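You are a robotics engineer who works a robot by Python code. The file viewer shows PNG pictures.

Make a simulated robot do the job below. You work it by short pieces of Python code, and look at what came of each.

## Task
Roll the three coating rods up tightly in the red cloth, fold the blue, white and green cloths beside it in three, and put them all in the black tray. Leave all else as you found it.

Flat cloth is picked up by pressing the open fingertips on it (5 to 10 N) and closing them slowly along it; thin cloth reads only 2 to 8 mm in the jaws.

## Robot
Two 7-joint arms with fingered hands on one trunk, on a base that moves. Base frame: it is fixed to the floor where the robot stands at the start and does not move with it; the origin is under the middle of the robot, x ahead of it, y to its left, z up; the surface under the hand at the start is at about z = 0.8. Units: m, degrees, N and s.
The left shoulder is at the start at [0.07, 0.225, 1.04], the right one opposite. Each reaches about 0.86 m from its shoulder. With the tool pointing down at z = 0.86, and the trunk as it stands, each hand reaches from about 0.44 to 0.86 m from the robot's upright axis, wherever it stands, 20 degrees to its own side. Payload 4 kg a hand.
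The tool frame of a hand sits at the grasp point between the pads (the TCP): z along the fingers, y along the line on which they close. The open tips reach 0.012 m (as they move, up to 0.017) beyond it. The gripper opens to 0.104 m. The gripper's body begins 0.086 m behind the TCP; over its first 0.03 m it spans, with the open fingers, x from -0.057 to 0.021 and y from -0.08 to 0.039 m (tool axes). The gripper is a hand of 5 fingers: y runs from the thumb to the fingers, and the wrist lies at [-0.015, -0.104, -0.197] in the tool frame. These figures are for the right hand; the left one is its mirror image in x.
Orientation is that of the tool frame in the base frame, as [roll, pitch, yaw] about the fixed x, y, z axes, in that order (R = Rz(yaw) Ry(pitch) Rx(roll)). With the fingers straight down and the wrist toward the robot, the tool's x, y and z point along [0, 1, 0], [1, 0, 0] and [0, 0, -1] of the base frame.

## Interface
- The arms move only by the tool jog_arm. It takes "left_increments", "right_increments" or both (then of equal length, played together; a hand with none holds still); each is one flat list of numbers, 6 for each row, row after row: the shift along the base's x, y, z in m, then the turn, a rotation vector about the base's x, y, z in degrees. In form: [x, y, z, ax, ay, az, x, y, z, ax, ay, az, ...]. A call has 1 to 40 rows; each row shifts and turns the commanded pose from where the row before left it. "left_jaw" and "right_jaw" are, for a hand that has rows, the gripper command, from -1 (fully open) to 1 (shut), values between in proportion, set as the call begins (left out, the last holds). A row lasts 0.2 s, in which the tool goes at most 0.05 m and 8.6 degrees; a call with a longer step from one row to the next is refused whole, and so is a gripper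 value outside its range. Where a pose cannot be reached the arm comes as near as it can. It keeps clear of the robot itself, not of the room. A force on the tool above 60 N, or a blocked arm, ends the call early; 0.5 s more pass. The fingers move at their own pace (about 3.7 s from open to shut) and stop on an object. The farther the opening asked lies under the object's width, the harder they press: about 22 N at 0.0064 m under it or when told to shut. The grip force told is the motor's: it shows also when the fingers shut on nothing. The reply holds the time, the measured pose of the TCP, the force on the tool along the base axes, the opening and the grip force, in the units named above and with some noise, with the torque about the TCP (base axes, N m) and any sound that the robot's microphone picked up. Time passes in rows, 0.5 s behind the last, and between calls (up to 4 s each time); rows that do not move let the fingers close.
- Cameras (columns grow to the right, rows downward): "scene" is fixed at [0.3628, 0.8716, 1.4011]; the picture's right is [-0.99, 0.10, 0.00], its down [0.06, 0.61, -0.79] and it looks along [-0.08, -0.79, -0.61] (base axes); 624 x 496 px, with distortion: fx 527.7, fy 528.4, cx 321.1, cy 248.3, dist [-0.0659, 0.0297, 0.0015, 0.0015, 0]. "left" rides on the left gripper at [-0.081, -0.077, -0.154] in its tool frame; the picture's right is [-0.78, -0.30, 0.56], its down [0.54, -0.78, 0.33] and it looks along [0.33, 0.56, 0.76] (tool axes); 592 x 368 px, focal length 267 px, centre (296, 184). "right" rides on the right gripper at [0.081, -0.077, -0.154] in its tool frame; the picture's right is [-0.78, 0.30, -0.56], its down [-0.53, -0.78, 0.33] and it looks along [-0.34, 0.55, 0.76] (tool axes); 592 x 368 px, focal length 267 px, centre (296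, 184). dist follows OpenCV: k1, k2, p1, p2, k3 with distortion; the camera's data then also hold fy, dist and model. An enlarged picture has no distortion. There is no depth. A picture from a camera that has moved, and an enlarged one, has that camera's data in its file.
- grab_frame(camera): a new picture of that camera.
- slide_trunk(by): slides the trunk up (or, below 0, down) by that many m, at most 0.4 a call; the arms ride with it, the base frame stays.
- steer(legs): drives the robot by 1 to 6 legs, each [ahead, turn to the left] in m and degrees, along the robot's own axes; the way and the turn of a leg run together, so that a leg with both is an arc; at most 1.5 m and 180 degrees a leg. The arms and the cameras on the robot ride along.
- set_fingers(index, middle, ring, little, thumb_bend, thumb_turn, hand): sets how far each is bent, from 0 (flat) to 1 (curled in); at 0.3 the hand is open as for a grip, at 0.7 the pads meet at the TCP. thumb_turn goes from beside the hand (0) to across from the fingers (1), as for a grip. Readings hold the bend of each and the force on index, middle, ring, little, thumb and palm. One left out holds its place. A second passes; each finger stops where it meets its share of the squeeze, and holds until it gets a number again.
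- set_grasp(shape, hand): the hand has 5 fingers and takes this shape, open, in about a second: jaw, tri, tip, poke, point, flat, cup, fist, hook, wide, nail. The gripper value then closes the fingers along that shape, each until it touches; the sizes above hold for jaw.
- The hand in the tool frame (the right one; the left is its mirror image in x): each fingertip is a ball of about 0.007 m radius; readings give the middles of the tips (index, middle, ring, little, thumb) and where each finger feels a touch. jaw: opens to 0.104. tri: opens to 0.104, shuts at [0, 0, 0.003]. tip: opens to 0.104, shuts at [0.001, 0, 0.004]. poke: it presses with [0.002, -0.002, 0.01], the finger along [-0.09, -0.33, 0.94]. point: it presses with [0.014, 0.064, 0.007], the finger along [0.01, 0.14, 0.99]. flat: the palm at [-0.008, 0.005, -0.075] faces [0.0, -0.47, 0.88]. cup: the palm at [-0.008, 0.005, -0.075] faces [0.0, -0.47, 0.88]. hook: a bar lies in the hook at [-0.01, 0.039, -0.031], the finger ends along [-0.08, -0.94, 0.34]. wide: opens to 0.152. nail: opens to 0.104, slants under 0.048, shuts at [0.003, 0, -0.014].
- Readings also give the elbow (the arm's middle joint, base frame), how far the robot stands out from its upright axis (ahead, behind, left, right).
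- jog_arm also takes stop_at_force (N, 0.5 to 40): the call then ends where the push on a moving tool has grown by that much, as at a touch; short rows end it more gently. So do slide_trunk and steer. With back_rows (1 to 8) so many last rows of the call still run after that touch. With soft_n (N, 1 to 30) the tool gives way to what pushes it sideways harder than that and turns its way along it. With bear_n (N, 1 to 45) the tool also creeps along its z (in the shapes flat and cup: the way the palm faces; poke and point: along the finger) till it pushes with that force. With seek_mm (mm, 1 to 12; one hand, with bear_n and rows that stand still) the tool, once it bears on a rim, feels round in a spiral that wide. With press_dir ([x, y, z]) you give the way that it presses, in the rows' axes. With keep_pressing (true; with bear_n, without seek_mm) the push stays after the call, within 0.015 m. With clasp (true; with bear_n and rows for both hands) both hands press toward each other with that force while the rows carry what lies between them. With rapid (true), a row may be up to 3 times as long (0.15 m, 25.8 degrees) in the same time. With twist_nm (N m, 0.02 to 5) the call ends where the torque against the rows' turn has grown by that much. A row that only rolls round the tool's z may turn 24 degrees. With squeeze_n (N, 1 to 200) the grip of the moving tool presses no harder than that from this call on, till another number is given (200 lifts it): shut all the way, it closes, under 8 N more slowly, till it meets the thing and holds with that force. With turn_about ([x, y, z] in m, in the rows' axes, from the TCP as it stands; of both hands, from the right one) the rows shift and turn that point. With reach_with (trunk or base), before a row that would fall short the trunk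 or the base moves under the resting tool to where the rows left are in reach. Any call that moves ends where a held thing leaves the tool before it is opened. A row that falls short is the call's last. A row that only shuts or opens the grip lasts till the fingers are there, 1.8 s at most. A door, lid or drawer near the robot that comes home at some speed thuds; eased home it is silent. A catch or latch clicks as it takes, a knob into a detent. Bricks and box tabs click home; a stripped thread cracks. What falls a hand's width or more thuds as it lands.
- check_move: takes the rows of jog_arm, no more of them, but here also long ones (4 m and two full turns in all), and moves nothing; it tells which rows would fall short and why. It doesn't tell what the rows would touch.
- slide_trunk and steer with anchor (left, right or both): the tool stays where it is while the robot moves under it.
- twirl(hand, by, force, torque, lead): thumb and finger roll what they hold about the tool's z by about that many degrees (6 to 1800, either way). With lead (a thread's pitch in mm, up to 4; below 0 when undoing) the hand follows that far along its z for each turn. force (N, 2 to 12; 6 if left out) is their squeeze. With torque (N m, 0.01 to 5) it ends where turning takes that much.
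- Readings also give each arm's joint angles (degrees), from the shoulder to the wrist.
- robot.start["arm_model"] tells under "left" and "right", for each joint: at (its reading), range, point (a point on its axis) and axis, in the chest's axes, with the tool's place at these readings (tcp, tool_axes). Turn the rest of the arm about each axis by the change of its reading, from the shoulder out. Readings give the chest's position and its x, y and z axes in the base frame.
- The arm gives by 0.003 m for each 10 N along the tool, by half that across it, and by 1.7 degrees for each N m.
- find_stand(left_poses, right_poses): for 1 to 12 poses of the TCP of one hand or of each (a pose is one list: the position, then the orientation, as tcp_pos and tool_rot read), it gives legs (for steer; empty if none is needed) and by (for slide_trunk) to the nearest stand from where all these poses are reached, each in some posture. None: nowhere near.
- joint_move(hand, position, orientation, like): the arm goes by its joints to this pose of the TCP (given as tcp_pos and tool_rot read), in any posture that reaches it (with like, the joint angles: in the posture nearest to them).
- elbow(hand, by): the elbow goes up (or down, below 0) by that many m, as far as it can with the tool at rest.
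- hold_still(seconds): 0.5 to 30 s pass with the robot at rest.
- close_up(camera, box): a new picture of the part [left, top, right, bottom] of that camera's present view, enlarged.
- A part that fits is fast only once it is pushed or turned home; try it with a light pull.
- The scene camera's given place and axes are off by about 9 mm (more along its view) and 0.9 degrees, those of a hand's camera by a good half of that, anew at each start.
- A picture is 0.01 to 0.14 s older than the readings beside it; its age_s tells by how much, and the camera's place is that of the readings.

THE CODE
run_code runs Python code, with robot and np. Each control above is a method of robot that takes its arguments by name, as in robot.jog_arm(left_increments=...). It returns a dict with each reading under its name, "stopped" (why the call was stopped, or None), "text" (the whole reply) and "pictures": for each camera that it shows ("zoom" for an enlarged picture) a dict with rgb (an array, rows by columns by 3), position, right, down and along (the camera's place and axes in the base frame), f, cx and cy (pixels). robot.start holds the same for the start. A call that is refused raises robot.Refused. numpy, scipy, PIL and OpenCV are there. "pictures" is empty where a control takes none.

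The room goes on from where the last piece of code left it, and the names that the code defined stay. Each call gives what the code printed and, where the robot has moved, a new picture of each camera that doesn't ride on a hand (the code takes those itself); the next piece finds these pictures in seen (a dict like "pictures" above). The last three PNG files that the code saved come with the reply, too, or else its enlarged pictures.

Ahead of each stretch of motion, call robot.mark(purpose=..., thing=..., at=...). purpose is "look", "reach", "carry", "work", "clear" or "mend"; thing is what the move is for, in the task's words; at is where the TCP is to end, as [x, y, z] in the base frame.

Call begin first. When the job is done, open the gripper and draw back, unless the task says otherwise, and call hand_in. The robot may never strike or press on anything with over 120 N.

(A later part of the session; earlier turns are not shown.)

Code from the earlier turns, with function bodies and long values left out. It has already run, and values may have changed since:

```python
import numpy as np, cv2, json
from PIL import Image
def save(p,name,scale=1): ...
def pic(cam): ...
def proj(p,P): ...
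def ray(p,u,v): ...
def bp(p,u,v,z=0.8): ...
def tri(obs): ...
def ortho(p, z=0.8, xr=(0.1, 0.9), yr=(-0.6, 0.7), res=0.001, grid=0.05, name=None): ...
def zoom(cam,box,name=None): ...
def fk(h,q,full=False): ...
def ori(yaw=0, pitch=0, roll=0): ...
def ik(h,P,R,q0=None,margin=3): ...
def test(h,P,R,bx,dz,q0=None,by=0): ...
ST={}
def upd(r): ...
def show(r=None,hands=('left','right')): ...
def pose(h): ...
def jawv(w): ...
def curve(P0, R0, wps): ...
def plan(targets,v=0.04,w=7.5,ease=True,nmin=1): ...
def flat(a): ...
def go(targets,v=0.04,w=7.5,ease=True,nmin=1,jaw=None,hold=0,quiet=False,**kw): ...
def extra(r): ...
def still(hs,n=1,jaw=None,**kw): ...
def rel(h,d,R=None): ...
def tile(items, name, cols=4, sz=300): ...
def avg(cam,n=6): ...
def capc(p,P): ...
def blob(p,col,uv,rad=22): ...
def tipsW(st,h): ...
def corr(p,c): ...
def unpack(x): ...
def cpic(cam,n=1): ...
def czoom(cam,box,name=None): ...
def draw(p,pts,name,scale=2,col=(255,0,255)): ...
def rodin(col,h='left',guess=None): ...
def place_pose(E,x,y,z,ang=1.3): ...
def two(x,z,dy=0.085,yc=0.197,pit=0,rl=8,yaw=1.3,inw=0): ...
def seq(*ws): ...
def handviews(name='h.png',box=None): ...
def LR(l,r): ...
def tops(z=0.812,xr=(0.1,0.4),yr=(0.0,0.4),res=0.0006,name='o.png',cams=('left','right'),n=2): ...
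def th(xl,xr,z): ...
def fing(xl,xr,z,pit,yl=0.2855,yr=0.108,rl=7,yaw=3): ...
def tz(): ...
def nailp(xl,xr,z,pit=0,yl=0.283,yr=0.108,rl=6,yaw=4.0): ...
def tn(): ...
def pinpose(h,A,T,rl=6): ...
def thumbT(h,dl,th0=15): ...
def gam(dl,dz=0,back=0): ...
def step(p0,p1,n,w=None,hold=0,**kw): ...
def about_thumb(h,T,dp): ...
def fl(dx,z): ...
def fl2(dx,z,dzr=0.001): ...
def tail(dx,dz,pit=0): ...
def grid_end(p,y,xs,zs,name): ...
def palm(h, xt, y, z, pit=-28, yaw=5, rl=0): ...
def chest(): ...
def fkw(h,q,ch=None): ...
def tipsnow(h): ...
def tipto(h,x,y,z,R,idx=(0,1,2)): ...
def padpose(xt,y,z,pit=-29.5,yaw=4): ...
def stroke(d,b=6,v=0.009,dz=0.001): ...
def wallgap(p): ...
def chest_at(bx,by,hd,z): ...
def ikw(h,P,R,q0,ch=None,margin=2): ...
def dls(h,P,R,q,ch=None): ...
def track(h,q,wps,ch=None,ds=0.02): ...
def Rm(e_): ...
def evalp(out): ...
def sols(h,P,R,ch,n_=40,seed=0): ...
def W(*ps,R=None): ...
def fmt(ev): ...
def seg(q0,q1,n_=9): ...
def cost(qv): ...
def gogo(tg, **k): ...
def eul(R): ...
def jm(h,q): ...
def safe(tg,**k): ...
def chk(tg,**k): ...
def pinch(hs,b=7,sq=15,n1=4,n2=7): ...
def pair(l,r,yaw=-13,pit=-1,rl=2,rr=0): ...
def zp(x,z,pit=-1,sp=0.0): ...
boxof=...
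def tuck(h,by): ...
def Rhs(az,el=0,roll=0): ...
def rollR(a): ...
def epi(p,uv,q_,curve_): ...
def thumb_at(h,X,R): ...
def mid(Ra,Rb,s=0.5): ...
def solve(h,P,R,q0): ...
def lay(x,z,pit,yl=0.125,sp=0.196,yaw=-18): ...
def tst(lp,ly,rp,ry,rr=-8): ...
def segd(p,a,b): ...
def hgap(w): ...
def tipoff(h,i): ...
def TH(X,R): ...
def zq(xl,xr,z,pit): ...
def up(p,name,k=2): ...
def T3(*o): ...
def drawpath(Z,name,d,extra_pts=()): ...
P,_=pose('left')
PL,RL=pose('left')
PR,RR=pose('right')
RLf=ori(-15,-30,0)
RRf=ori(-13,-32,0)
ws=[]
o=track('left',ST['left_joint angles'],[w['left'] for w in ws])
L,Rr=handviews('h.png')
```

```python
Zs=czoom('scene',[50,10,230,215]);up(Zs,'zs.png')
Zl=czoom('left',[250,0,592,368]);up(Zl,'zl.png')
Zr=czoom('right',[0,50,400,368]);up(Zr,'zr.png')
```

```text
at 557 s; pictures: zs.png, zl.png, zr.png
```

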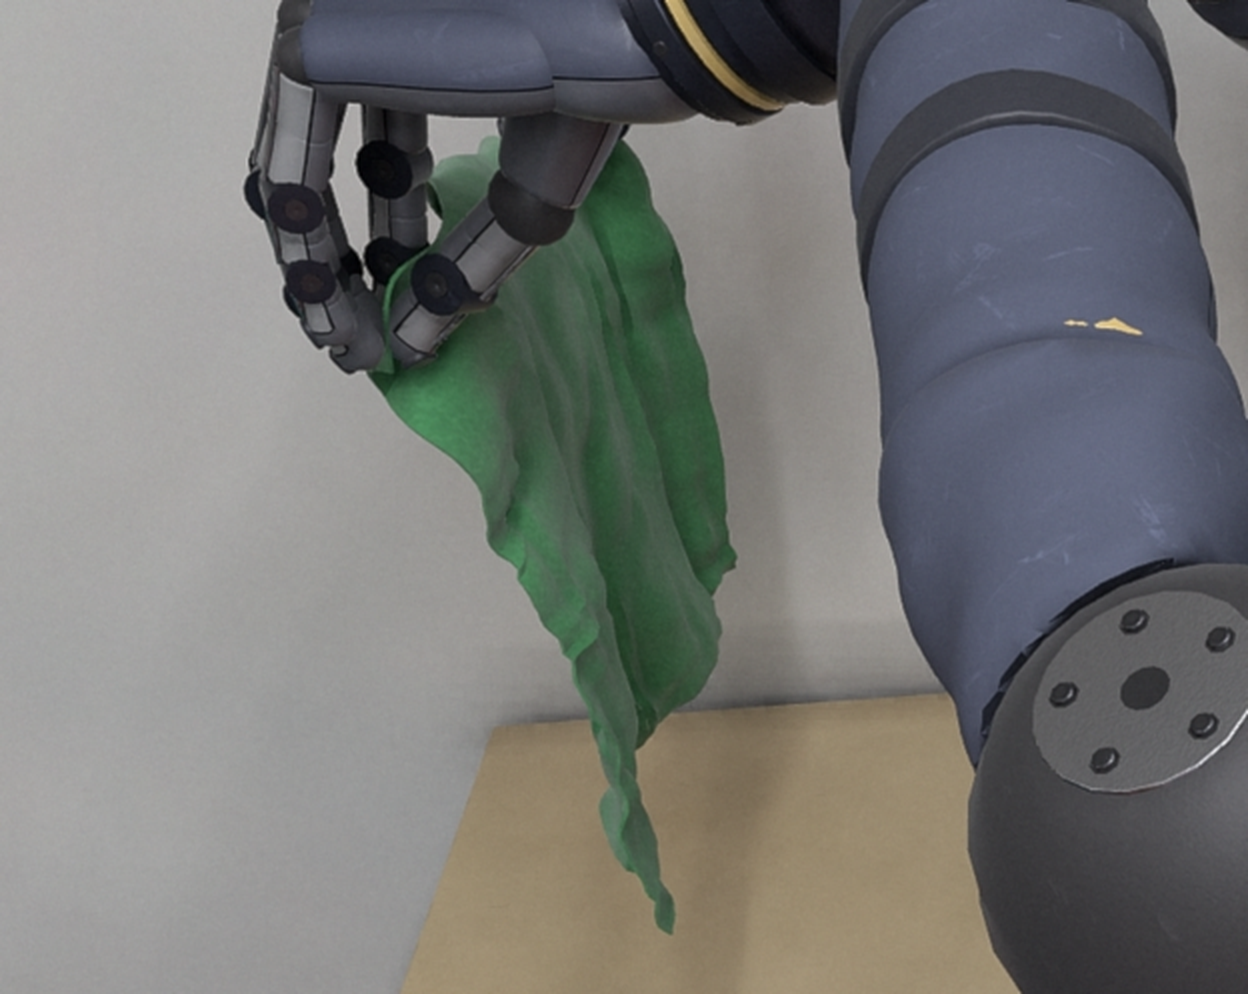

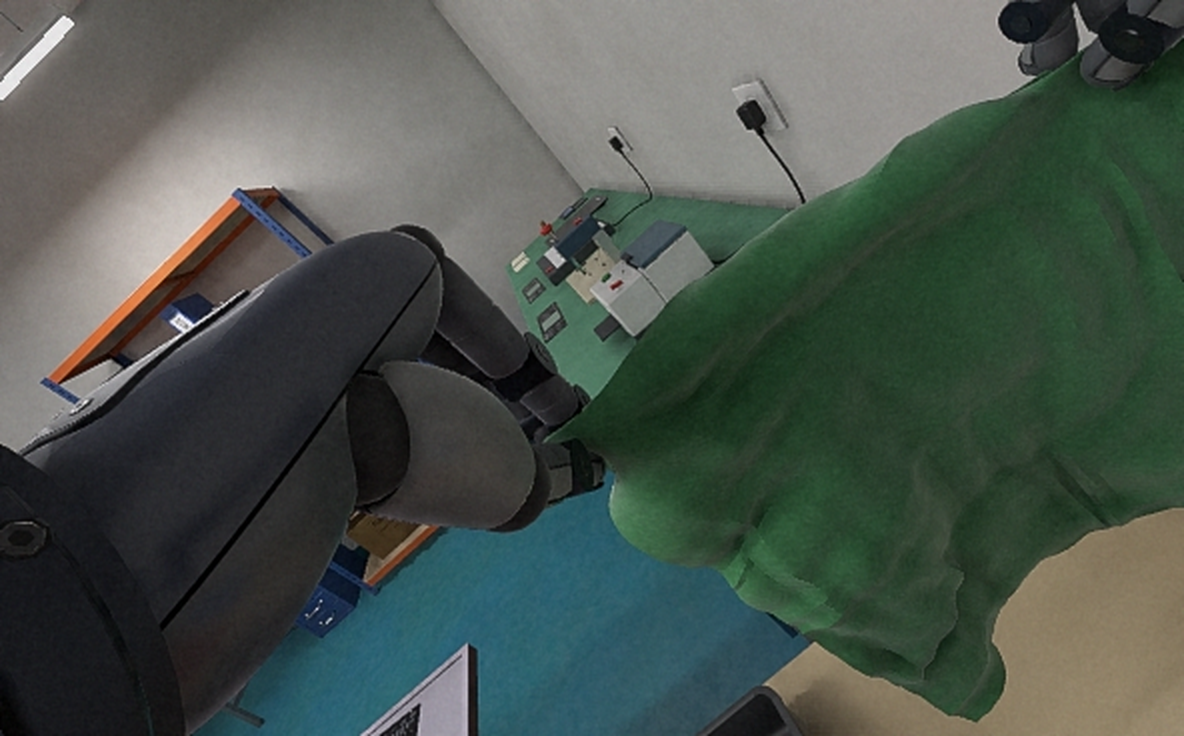

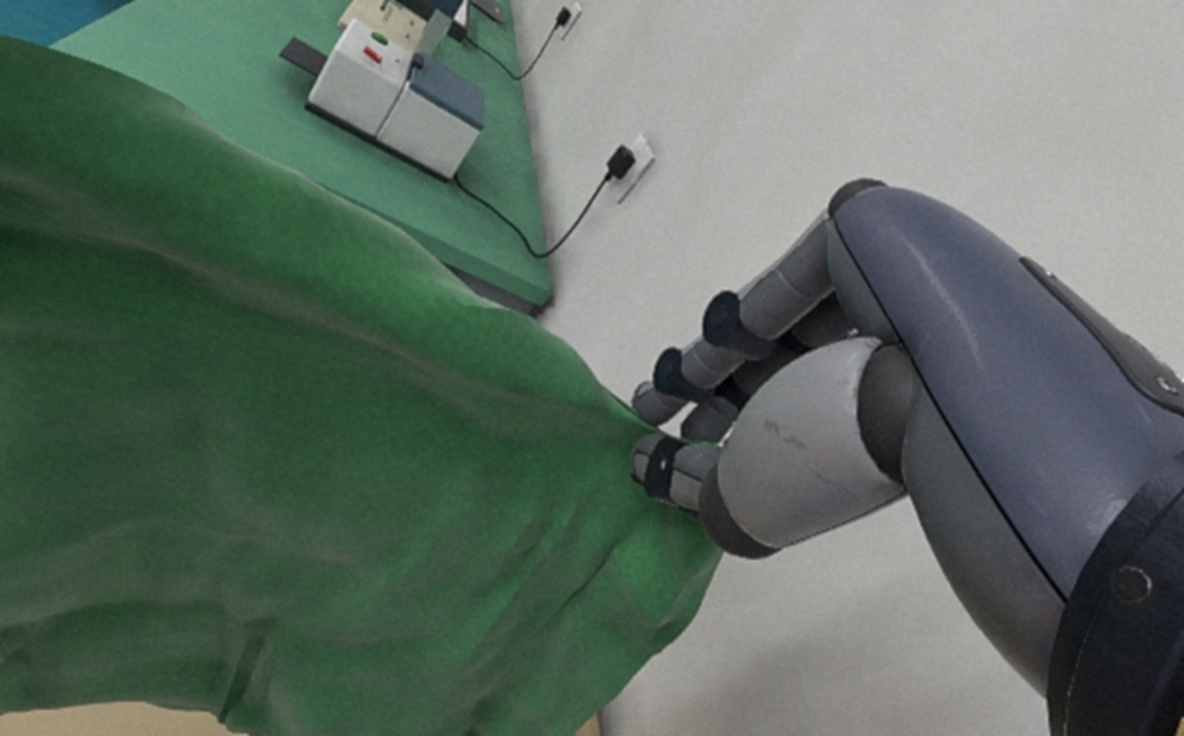

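```python
C=T3((Zs,668,932),(Zl,978,720))
def vortho(p,x,yr=(-0.2,0.22),zr=(0.84,1.22),res=0.0007):
    ys=np.arange(yr[1],yr[0],-res);zs=np.arange(zr[1],zr[0],-res);Zz,Y=np.meshgrid(zs,ys,indexing='ij')
    uv=proj(p,np.stack([np.full_like(Y,x),Y,Zz],-1)).astype(np.float32);im=np.ascontiguousarray(cv2.remap(p['rgb'],uv[...,0],uv[...,1],cv2.INTER_CUBIC))
    for z_ in np.arange(0.85,zr[1],0.05):
        r=int((zr[1]-z_)/res);cv2.line(im,(0,r),(im.shape[1],r),(200,200,0),1);cv2.putText(im,'%.2f'%z_,(0,r-2),0,0.4,(255,255,255),1)
    for y_ in np.arange(-0.15,yr[1],0.05):
        c=int((yr[1]-y_)/res);cv2.line(im,(c,0),(c,im.shape[0]),(200,200,0),1);cv2.putText(im,'%.2f'%y_,(c+2,12),0,0.4,(255,255,255),1)
    return im
Image.fromarray(np.hstack([vortho(L,0.583),vortho(Rr,0.583)])).save('o1.png')
d=ray(Zs,735/2,562/2)
for yy in (-0.08,-0.1,-0.12,-0.14): t=(yy-Zs['position'][1])/d[1];print((Zs['position']+t*d).round(3))
```

```text
[0.5706 0.0902 0.9101] [0.0002 0.0002]
[ 0.556 -0.08   0.973]
[ 0.56  -0.1    0.964]
[ 0.565 -0.12   0.955]
[ 0.569 -0.14   0.946]
at 557 s; pictures: o1.png
```

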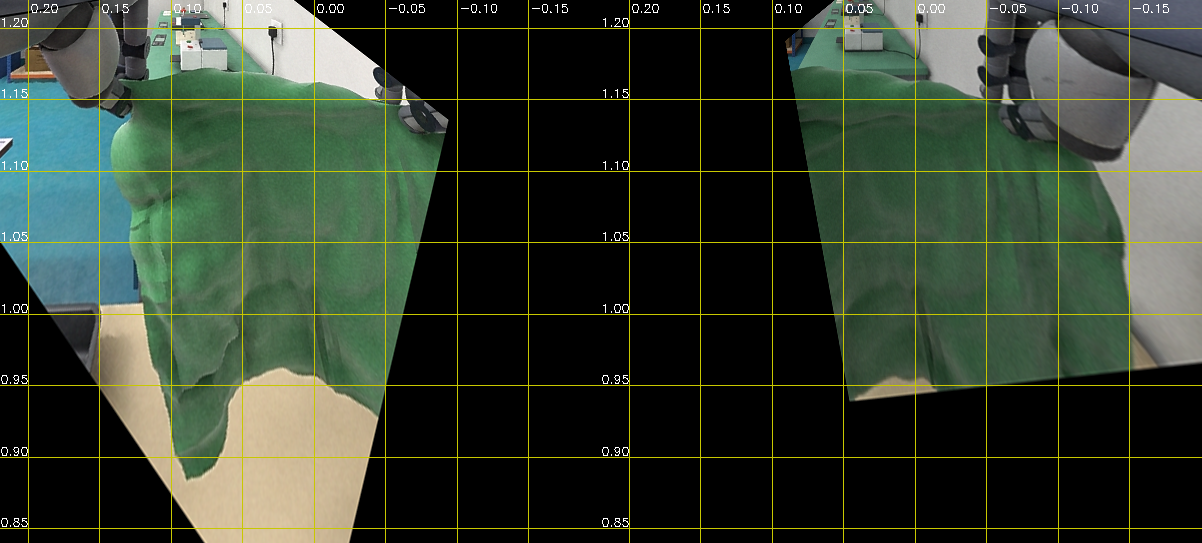

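```python
robot.mark(purpose='carry',thing='green cloth (lay it flat)',at=[0.50,0.128,0.835])
def lg(x,z,pit,dz=0,sp=0.206): return LR((np.array([x-0.002,0.13,z]),ori(-15,pit,0)),(np.array([x+0.002,0.13-sp,z-dz]),ori(-13,pit,0)))
ws=[lg(0.68,1.12,-28),lg(0.735,1.07,-25),lg(0.725,1.035,-23,0.01),lg(0.68,0.99,-18,0.015),lg(0.61,0.935,-12,0.012)]
we=[lg(0.545,0.875,-6,0.005),lg(0.505,0.835,-2)]
if safe(seq(*(ws+we)),v=0.02):
    gogo(seq(*ws),v=0.02);print(ST['right_elbow'])
    L,Rr=handviews('h.png')
    S=cpic('scene');Zs=czoom('scene',boxof(S,[0.62,0.0,0.86],85),'zs.png')
```

```text
left er 0.000 mg 23 j4 wall 0.430 ez 1.08 ey 0.44..0.48 [ 29.  35. -66. 102.   5. -65.  68.]
right er 0.000 mg 24 j2 wall 0.034 ez 1.03 ey -0.22..-0.17 [ 24.  16. -48.  88.  -1. -66.  49.]
every row is in reach
t 561.9 stopped None base [-0.0094, 0.1244, -14.0] chest z 1.3167
  left [0.6089, 0.1298, 0.9356] [167.7, -0.2, 75.1] F [2.5, -1.2, 0.0] w 0.0 g 15.6 ff [0.0, 0.0, 0.1, 0.0, 0.0, 0.1] q [40.3, 36.3, -61.3, 99.8, 9.6, -63.2, 61.9]
  right [0.6119, -0.076, 0.9234] [167.9, 0.3, 76.7] F [0.9, 2.0, 1.9] w 0.0 g 15.4 ff [0.0, 0.0, 0.0, 0.1, 0.1, 0.0] q [37.9, 10.9, -49.2, 79.5, -1.5, -63.7, 50.0]
[0.197, -0.205, 1.067]
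at 562 s; pictures: scene, h.png, zs.png
```

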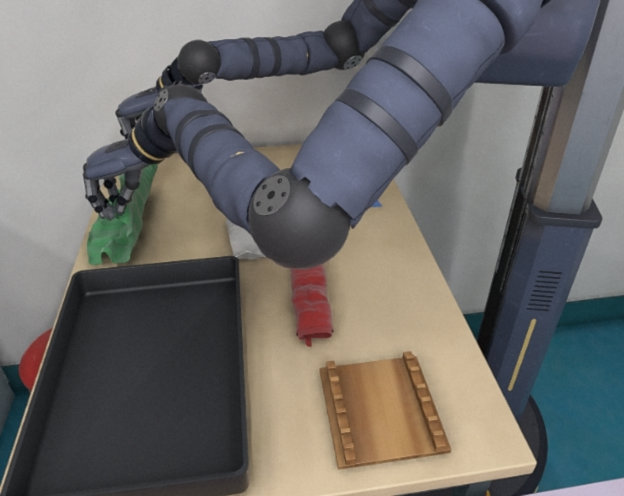

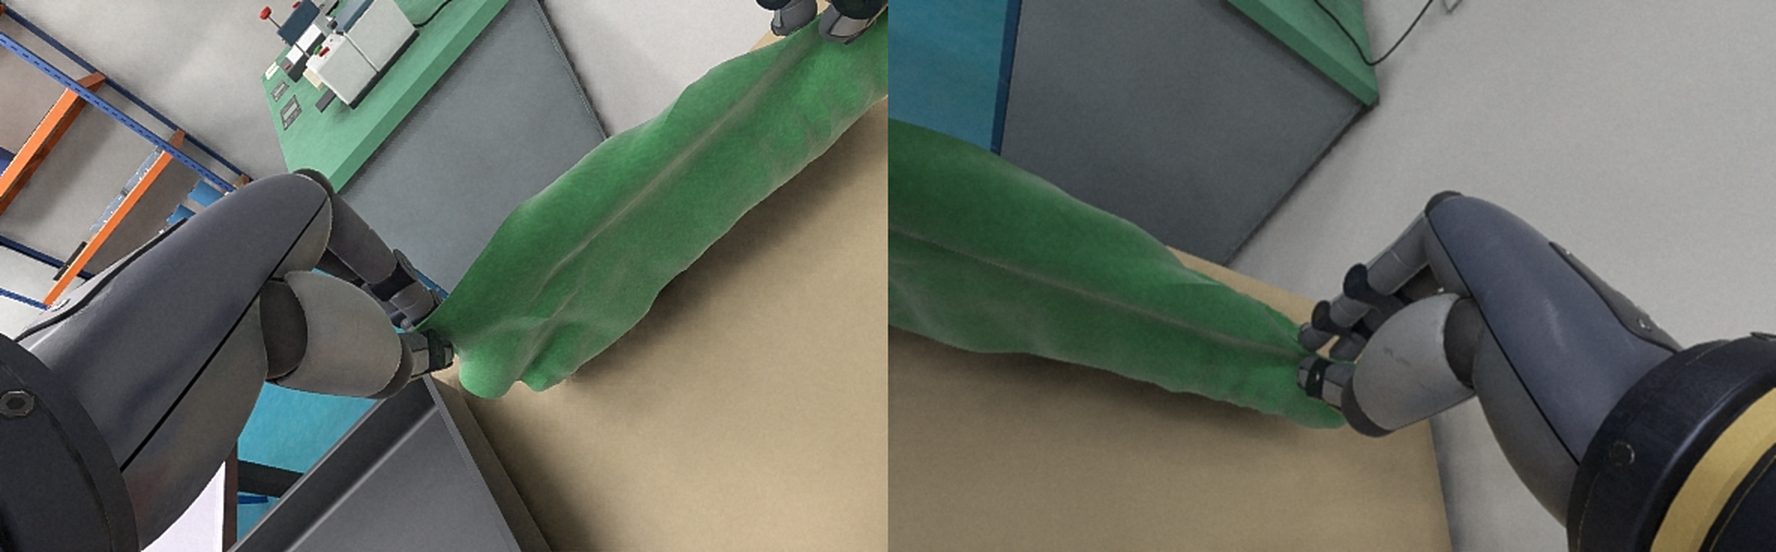

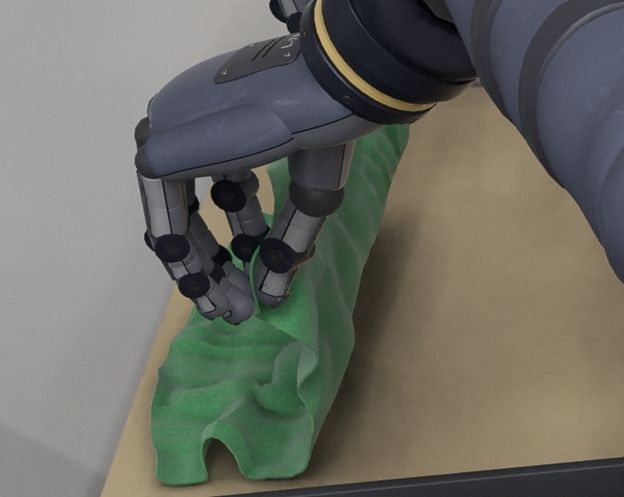

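```python
we=[lg(0.545,0.875,-6,0.005),lg(0.497,0.835,-2)]
if safe(seq(*we),v=0.018):
    gogo(seq(*we),v=0.018);print(ST['right_elbow'])
    L,Rr=handviews('h.png')
    S=cpic('scene');Zs=czoom('scene',boxof(S,[0.58,0.0,0.82],80));up(Zs,'zs.png')
    a=ortho(Zs,0.808,(0.40,0.76),(-0.22,0.2),0.0007)
    b=ortho(L,0.808,(0.40,0.76),(-0.22,0.2),0.0007)
    c=ortho(Rr,0.808,(0.40,0.76),(-0.22,0.2),0.0007)
    Image.fromarray(np.hstack([a,b,c])).save('o1.png')
```

```text
left er 0.000 mg 41 j4 wall 0.431 ez 1.08 ey 0.46..0.46 [ 29.  35. -66. 103.   4. -66.  68.]
right er 0.000 mg 35 j2 wall 0.029 ez 1.03 ey -0.23..-0.21 [ 25.  18. -51.  90.   0. -66.  52.]
every row is in reach
t 564.6 stopped None base [-0.0094, 0.1244, -14.0] chest z 1.3173
  left [0.4945, 0.1302, 0.8347] [178.2, 0.3, 74.9] F [1.0, -0.9, 1.9] w 0.0 g 15.2 ff [0.1, 0.1, 0.0, 0.0, 0.0, 0.1] q [28.6, 35.2, -66.0, 102.9, 4.6, -65.8, 68.0]
  right [0.4992, -0.0756, 0.8348] [178.0, -0.1, 77.1] F [1.1, 0.3, 1.8] w 0.0 g 14.8 ff [0.0, 0.0, 0.1, 0.1, 0.2, 0.1] q [25.2, 18.6, -51.7, 89.8, 0.8, -66.2, 53.0]
[0.124, -0.231, 1.035]
at 565 s; pictures: scene, h.png, zs.png, o1.png
```

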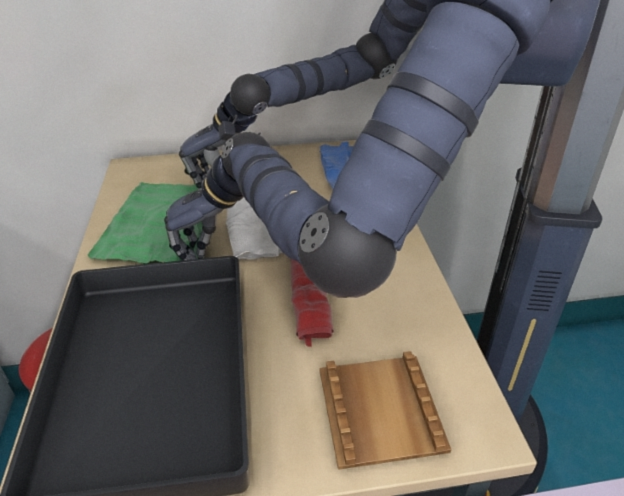

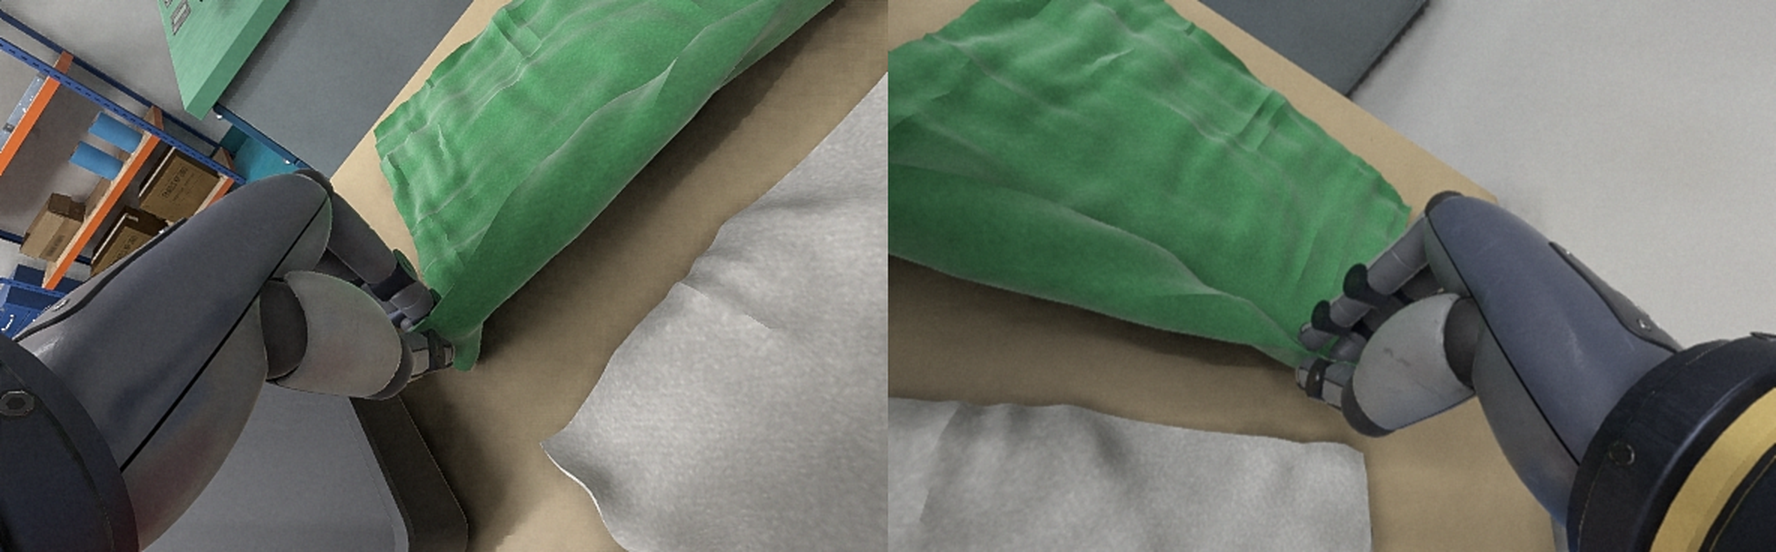

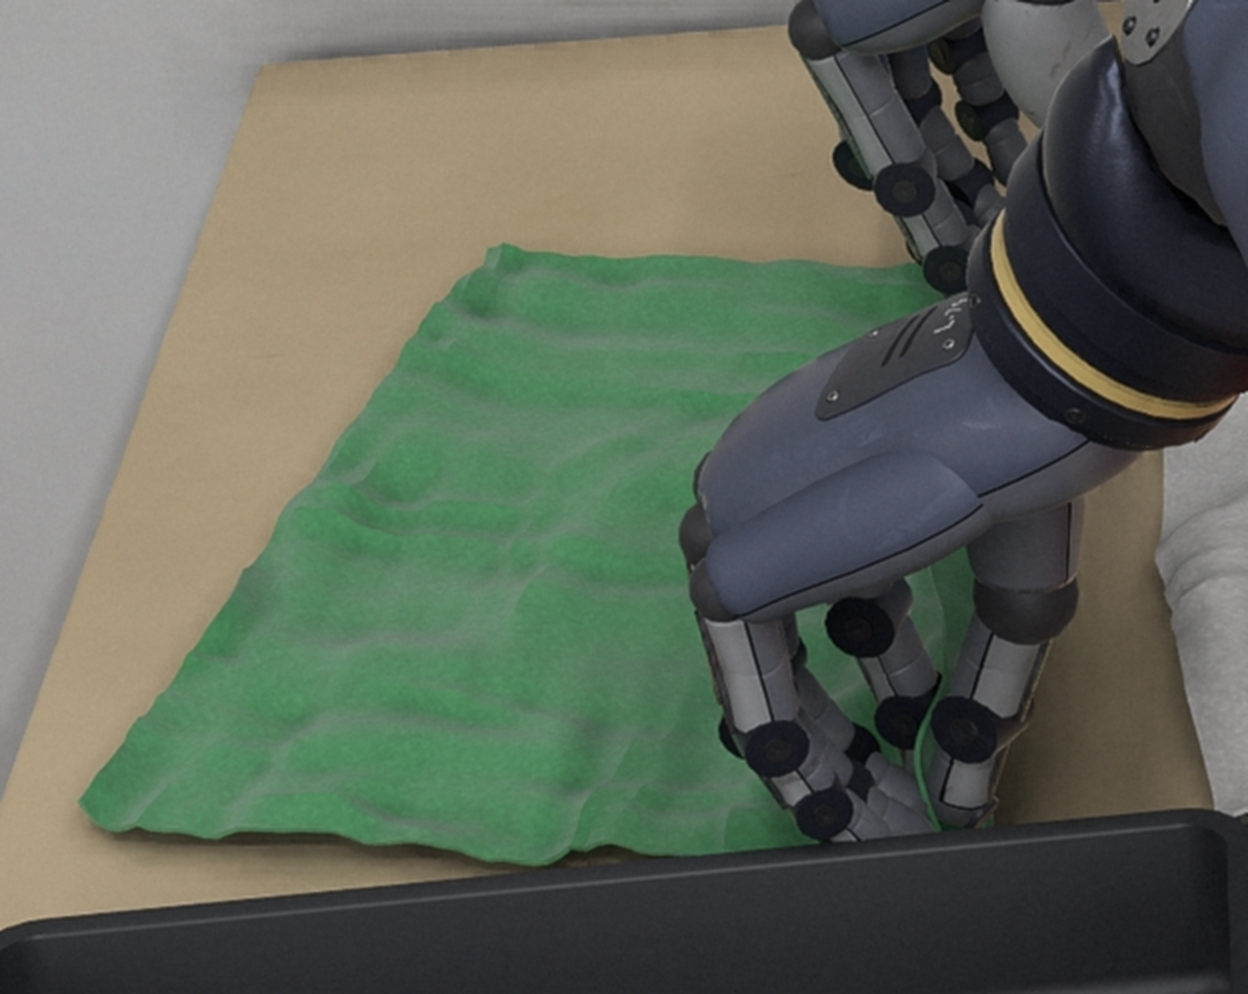

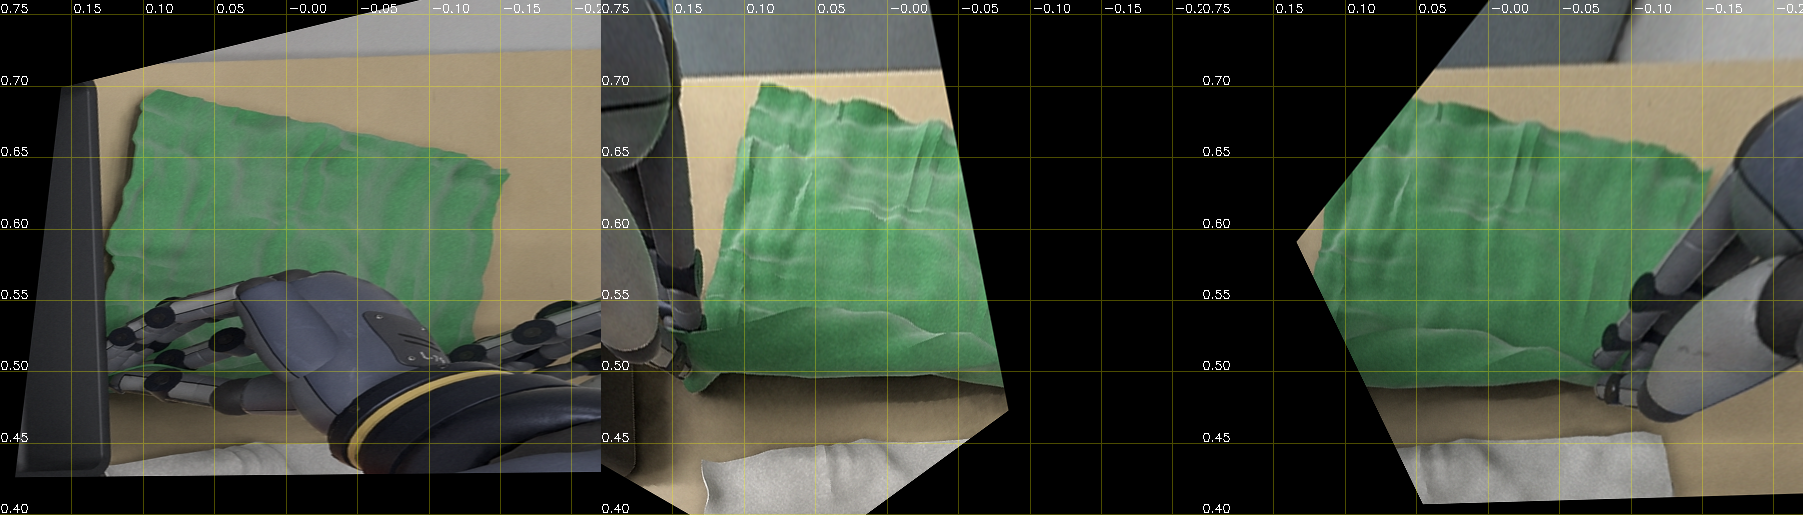

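```python
tuck('right',-0.035)
robot.mark(purpose='clear',thing='green cloth',at=[0.56,0.11,0.92])
j=jawv(0.03)
def lq(xl,xr,z,pit,yl=0.13,yr=-0.076): return LR((np.array([xl,yl,z]),ori(-15,pit,0)),(np.array([xr,yr,z]),ori(-13,pit,0)))
w1=lq(0.482,0.482,0.833,-2);w2=lq(0.45,0.42,0.834,-1,0.135,-0.068);w3=lq(0.445,0.41,0.865,-2,0.135,-0.068);w4=lq(0.50,0.47,0.92,-8,0.125,-0.095)
print(hgap(w2),hgap(w4))
if safe(seq(w1,w2,w3,w4),v=0.012):
    gogo(seq(w1),v=0.003,jaw={'left':j,'right':j},hold=1)
    gogo(seq(w2,w3,w4),v=0.012)
    L,Rr=handviews('h.png')
    Zs=czoom('scene',boxof(S,[0.55,0.0,0.82],80));up(Zs,'zs.png')
    a=ortho(Zs,0.808,(0.36,0.74),(-0.22,0.2),0.0007)
    b=ortho(L,0.808,(0.36,0.74),(-0.22,0.2),0.0007)
    c=ortho(Rr,0.808,(0.36,0.74),(-0.22,0.2),0.0007)
    Image.fromarray(np.hstack([a,b,c])).save('o1.png')
```

```text
right elbow [0.094, -0.164, 1.004] [15.0, 7.7, -33.5, 89.8, -7.0, -65.5, 35.8]
[0.017 0.085 0.083] [0.035 0.102 0.1  ]
left er 0.000 mg 28 j4 wall 0.431 ez 1.07 ey 0.47..0.48 [ 32.  38. -63. 115.   4. -75.  68.]
right er 0.000 mg 32 j2 wall 0.071 ez 0.99 ey -0.19..-0.17 [ 11.  13. -31. 110.  -7. -75.  34.]
every row is in reach
t 567.4 stopped None base [-0.0094, 0.1244, -14.0] chest z 1.3169
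  left [0.4822, 0.1294, 0.8335] [178.2, 0.3, 74.9] F [0.4, 0.9, 2.0] w 0.0315 g 0.1 ff [0.1, 0.0, 0.1, 0.1, 0.0, 0.0] q [27.4, 35.3, -66.3, 104.6, 3.2, -66.9, 68.9]
  right [0.4824, -0.0768, 0.8334] [178.0, -0.1, 77.0] F [1.9, 0.0, -0.1] w 0.0281 g 0.2 ff [0.0, 0.0, 0.0, 0.0, 0.1, 0.1] q [15.8, 13.4, -39.8, 93.1, -5.0, -66.6, 42.6]
t 571.3 stopped None base [-0.0094, 0.1244, -14.0] chest z 1.3176
  left [0.4998, 0.1259, 0.9199] [171.9, -0.3, 75.3] F [0.8, 0.8, 1.2] w 0.0315 g 0.0 ff [0.1, 0.0, 0.1, 0.1, 0.0, 0.0] q [31.6, 37.7, -63.7, 115.5, 3.3, -75.8, 68.0]
  right [0.4701, -0.0945, 0.9204] [172.1, 0.1, 77.0] F [-0.6, 0.2, -0.5] w 0.0281 g 0.1 ff [0.1, 0.0, 0.1, 0.0, 0.0, 0.1] q [14.6, 17.7, -37.0, 110.0, -5.1, -75.3, 40.7]
at 571 s; pictures: scene, h.png, zs.png, o1.png
```

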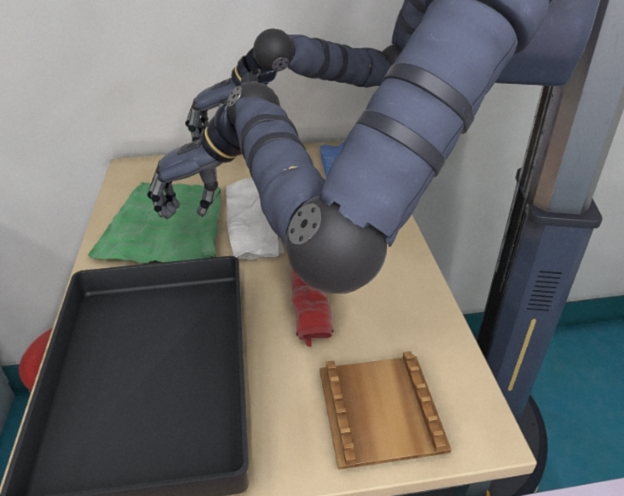

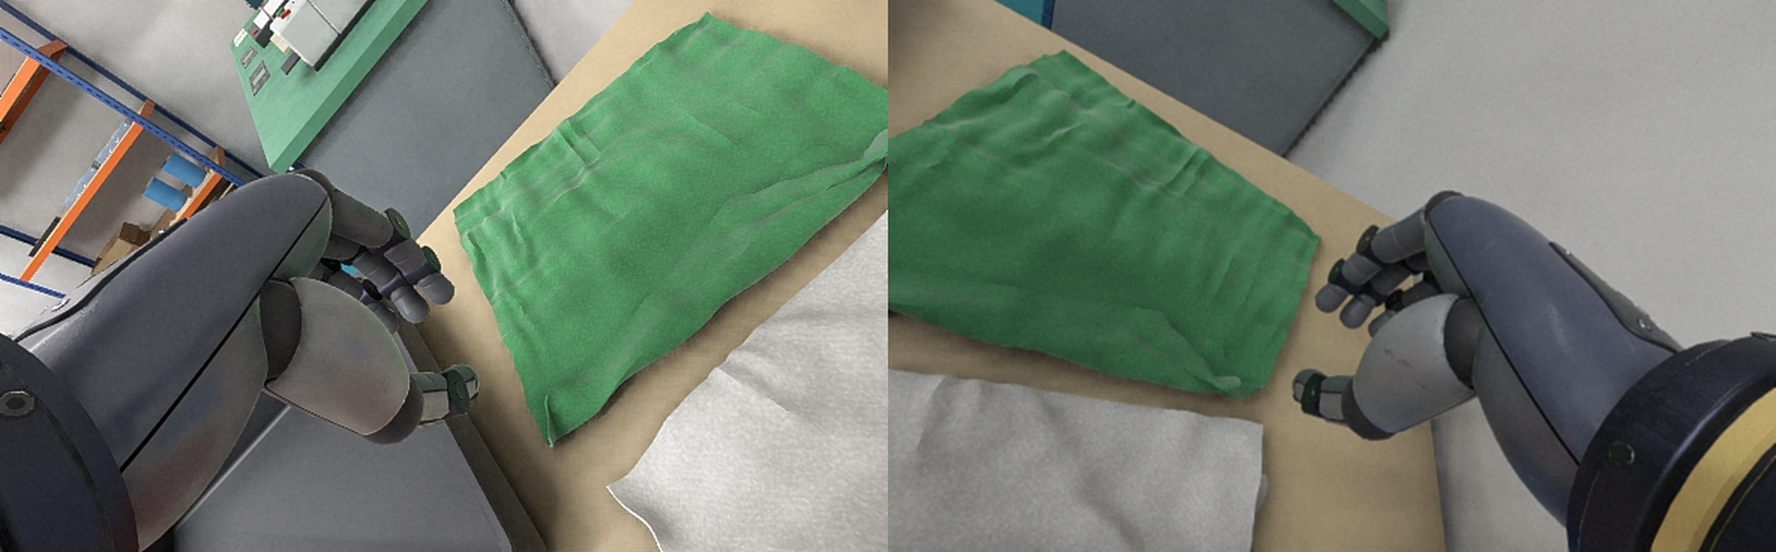

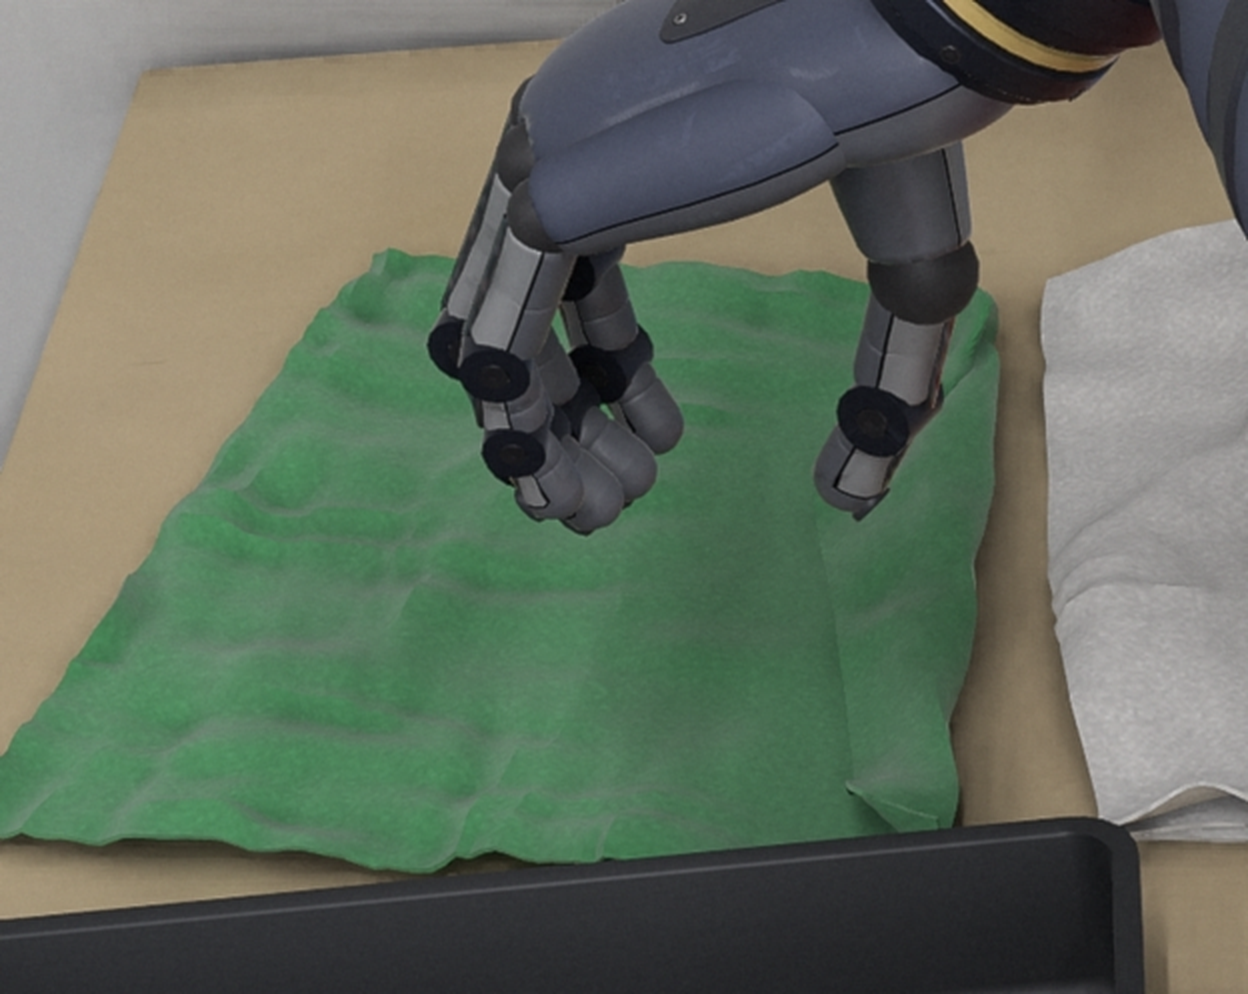

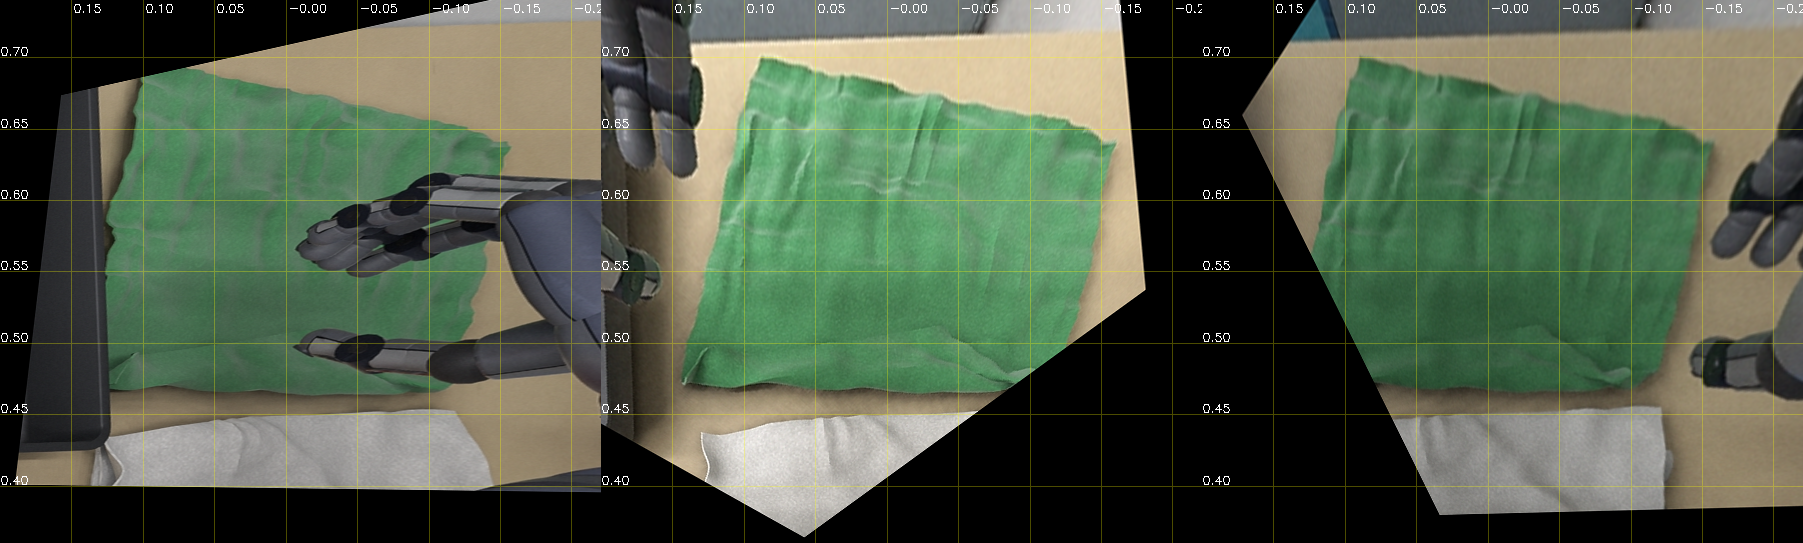

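```python
Zr=czoom('right',boxof(Rr,[0.485,-0.06,0.81],75));up(Zr,'zr.png')
Zl=czoom('left',boxof(L,[0.485,-0.02,0.81],85));up(Zl,'zl.png')
Zl2=czoom('left',boxof(L,[0.485,0.10,0.81],65));up(Zl2,'zl2.png')
```

```text
at 571 s; pictures: zr.png, zl.png, zl2.png
```

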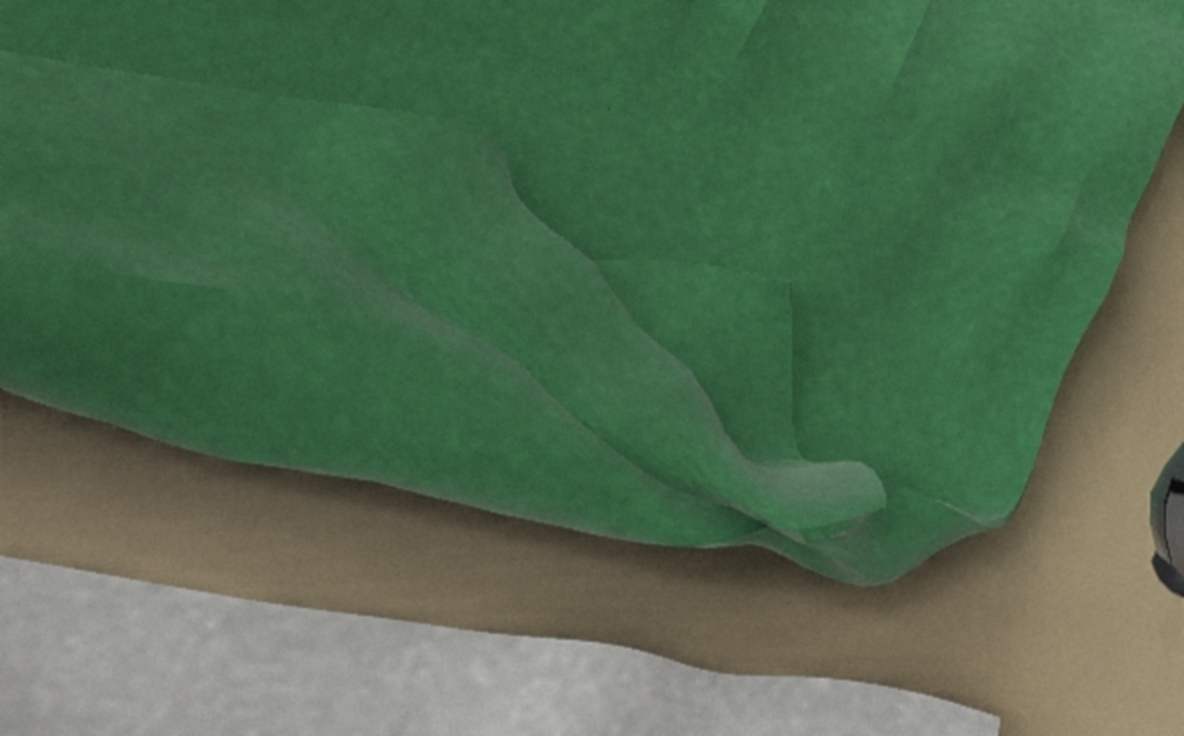

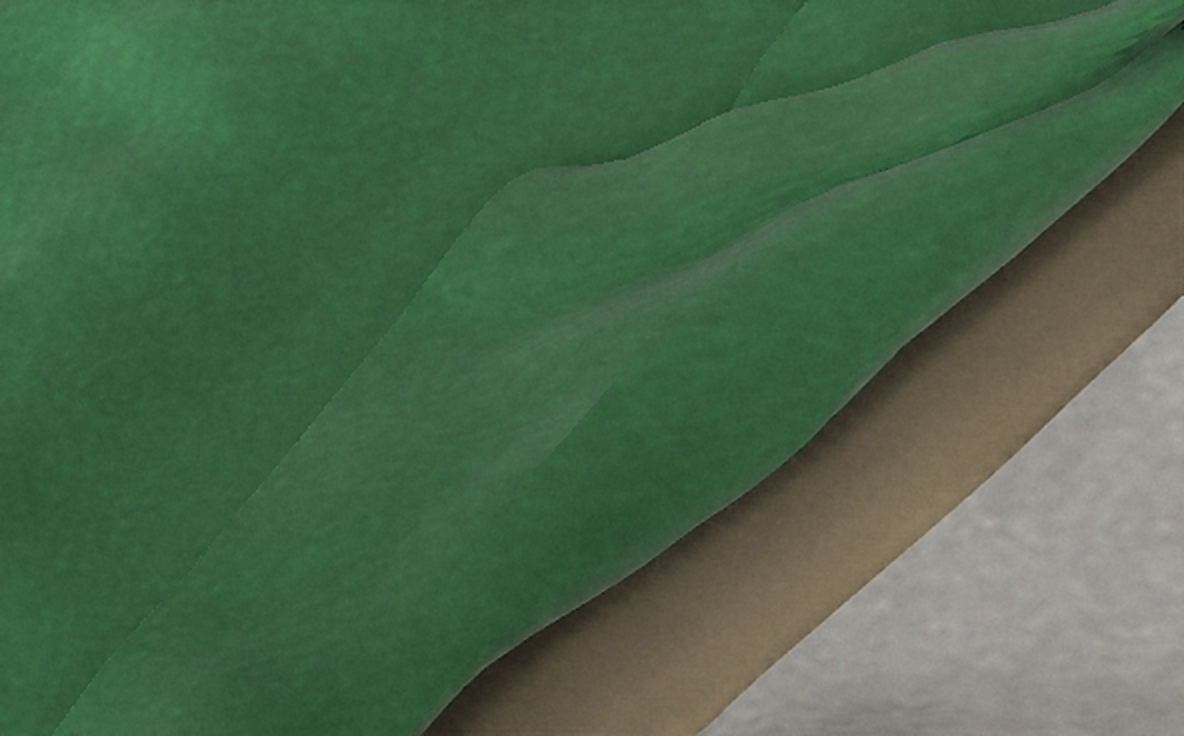

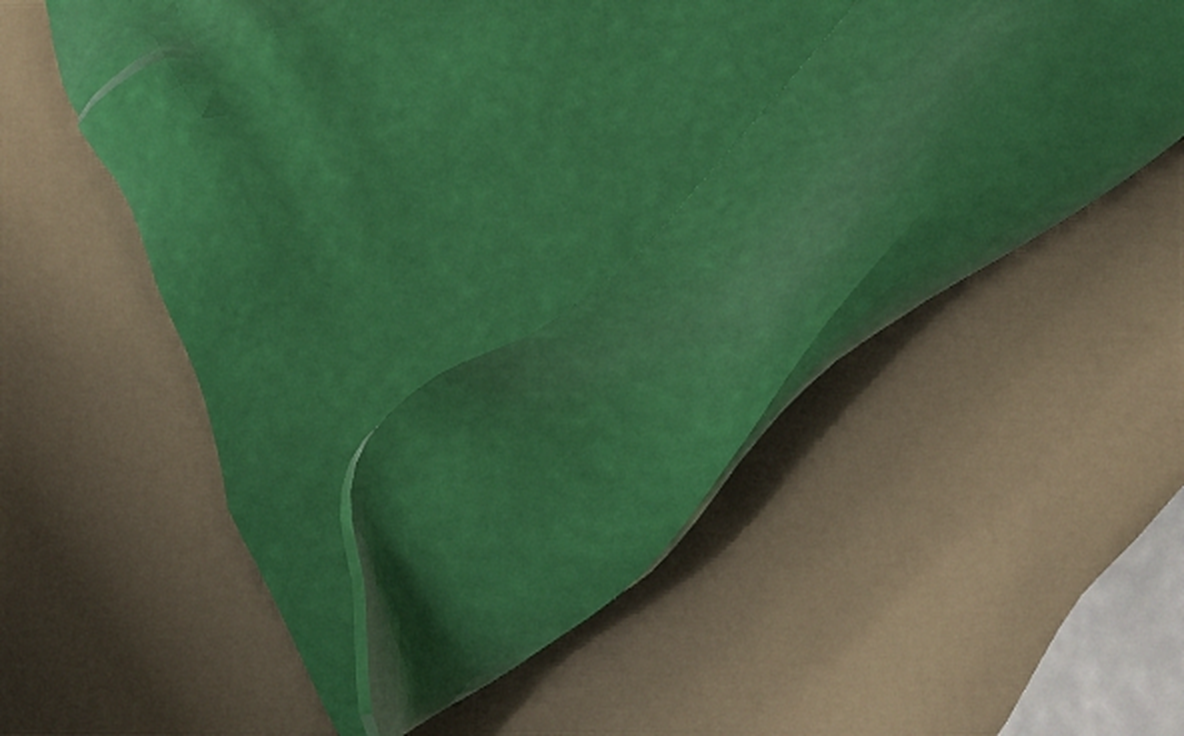

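```python
robot.mark(purpose='reach',thing='green cloth (fold line)',at=[0.610,0.09,0.814])
def gq(l,r,pit=-1,yl=-15,yr=-11): return LR((np.array(l,float),ori(yl,pit,-2)),(np.array(r,float),ori(yr,pit,0)))
w1=gq((0.595,0.095,0.87),(0.55,-0.113,0.87),-3);w2=gq((0.610,0.090,0.816),(0.561,-0.116,0.815))
print(hgap(w2))
if safe(seq(w1,w2),v=0.02):
    j=jawv(0.06)
    gogo(seq(w1,w2),v=0.018,jaw={'left':j,'right':j})
    for h in ('left','right'): print(tipsW(ST,h).round(3).tolist())
    L,Rr=handviews('h.png');print(ST['right_elbow'])
```

```text
[0.029 0.099 0.099]
left er 0.000 mg 33 j4 wall 0.392 ez 1.08 ey 0.39..0.47 [ 40.  23. -64.  73.  16. -52.  57.]
right er 0.000 mg 33 j2 wall 0.042 ez 1.02 ey -0.22..-0.19 [ 28.  10. -38.  71.   4. -56.  34.]
every row is in reach
t 573.9 stopped None base [-0.0094, 0.1244, -14.0] chest z 1.3174
  left [0.6093, 0.0895, 0.8156] [178.8, 2.1, 75.0] F [0.1, 0.7, 1.3] w 0.058 g 0.0 ff [0.1, 0.0, 0.1, 0.1, 0.1, 0.0] q [39.2, 22.6, -63.2, 73.3, 15.1, -52.2, 56.4]
  right [0.5611, -0.116, 0.8148] [178.9, 0.3, 78.9] F [0.0, 0.5, 0.6] w 0.0598 g 0.1 ff [0.0, 0.0, 0.0, 0.1, 0.0, 0.0] q [27.7, 10.1, -37.9, 71.3, 3.2, -56.0, 34.8]
[[0.644, 0.073, 0.812], [0.648, 0.09, 0.812], [0.653, 0.106, 0.814], [0.658, 0.12, 0.826], [0.573, 0.099, 0.812]]
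[[0.598, -0.118, 0.812], [0.595, -0.134, 0.811], [0.592, -0.151, 0.815], [0.591, -0.166, 0.828], [0.523, -0.108, 0.81]]
[0.1539, -0.192, 1.035]
at 574 s; pictures: scene, h.png
```

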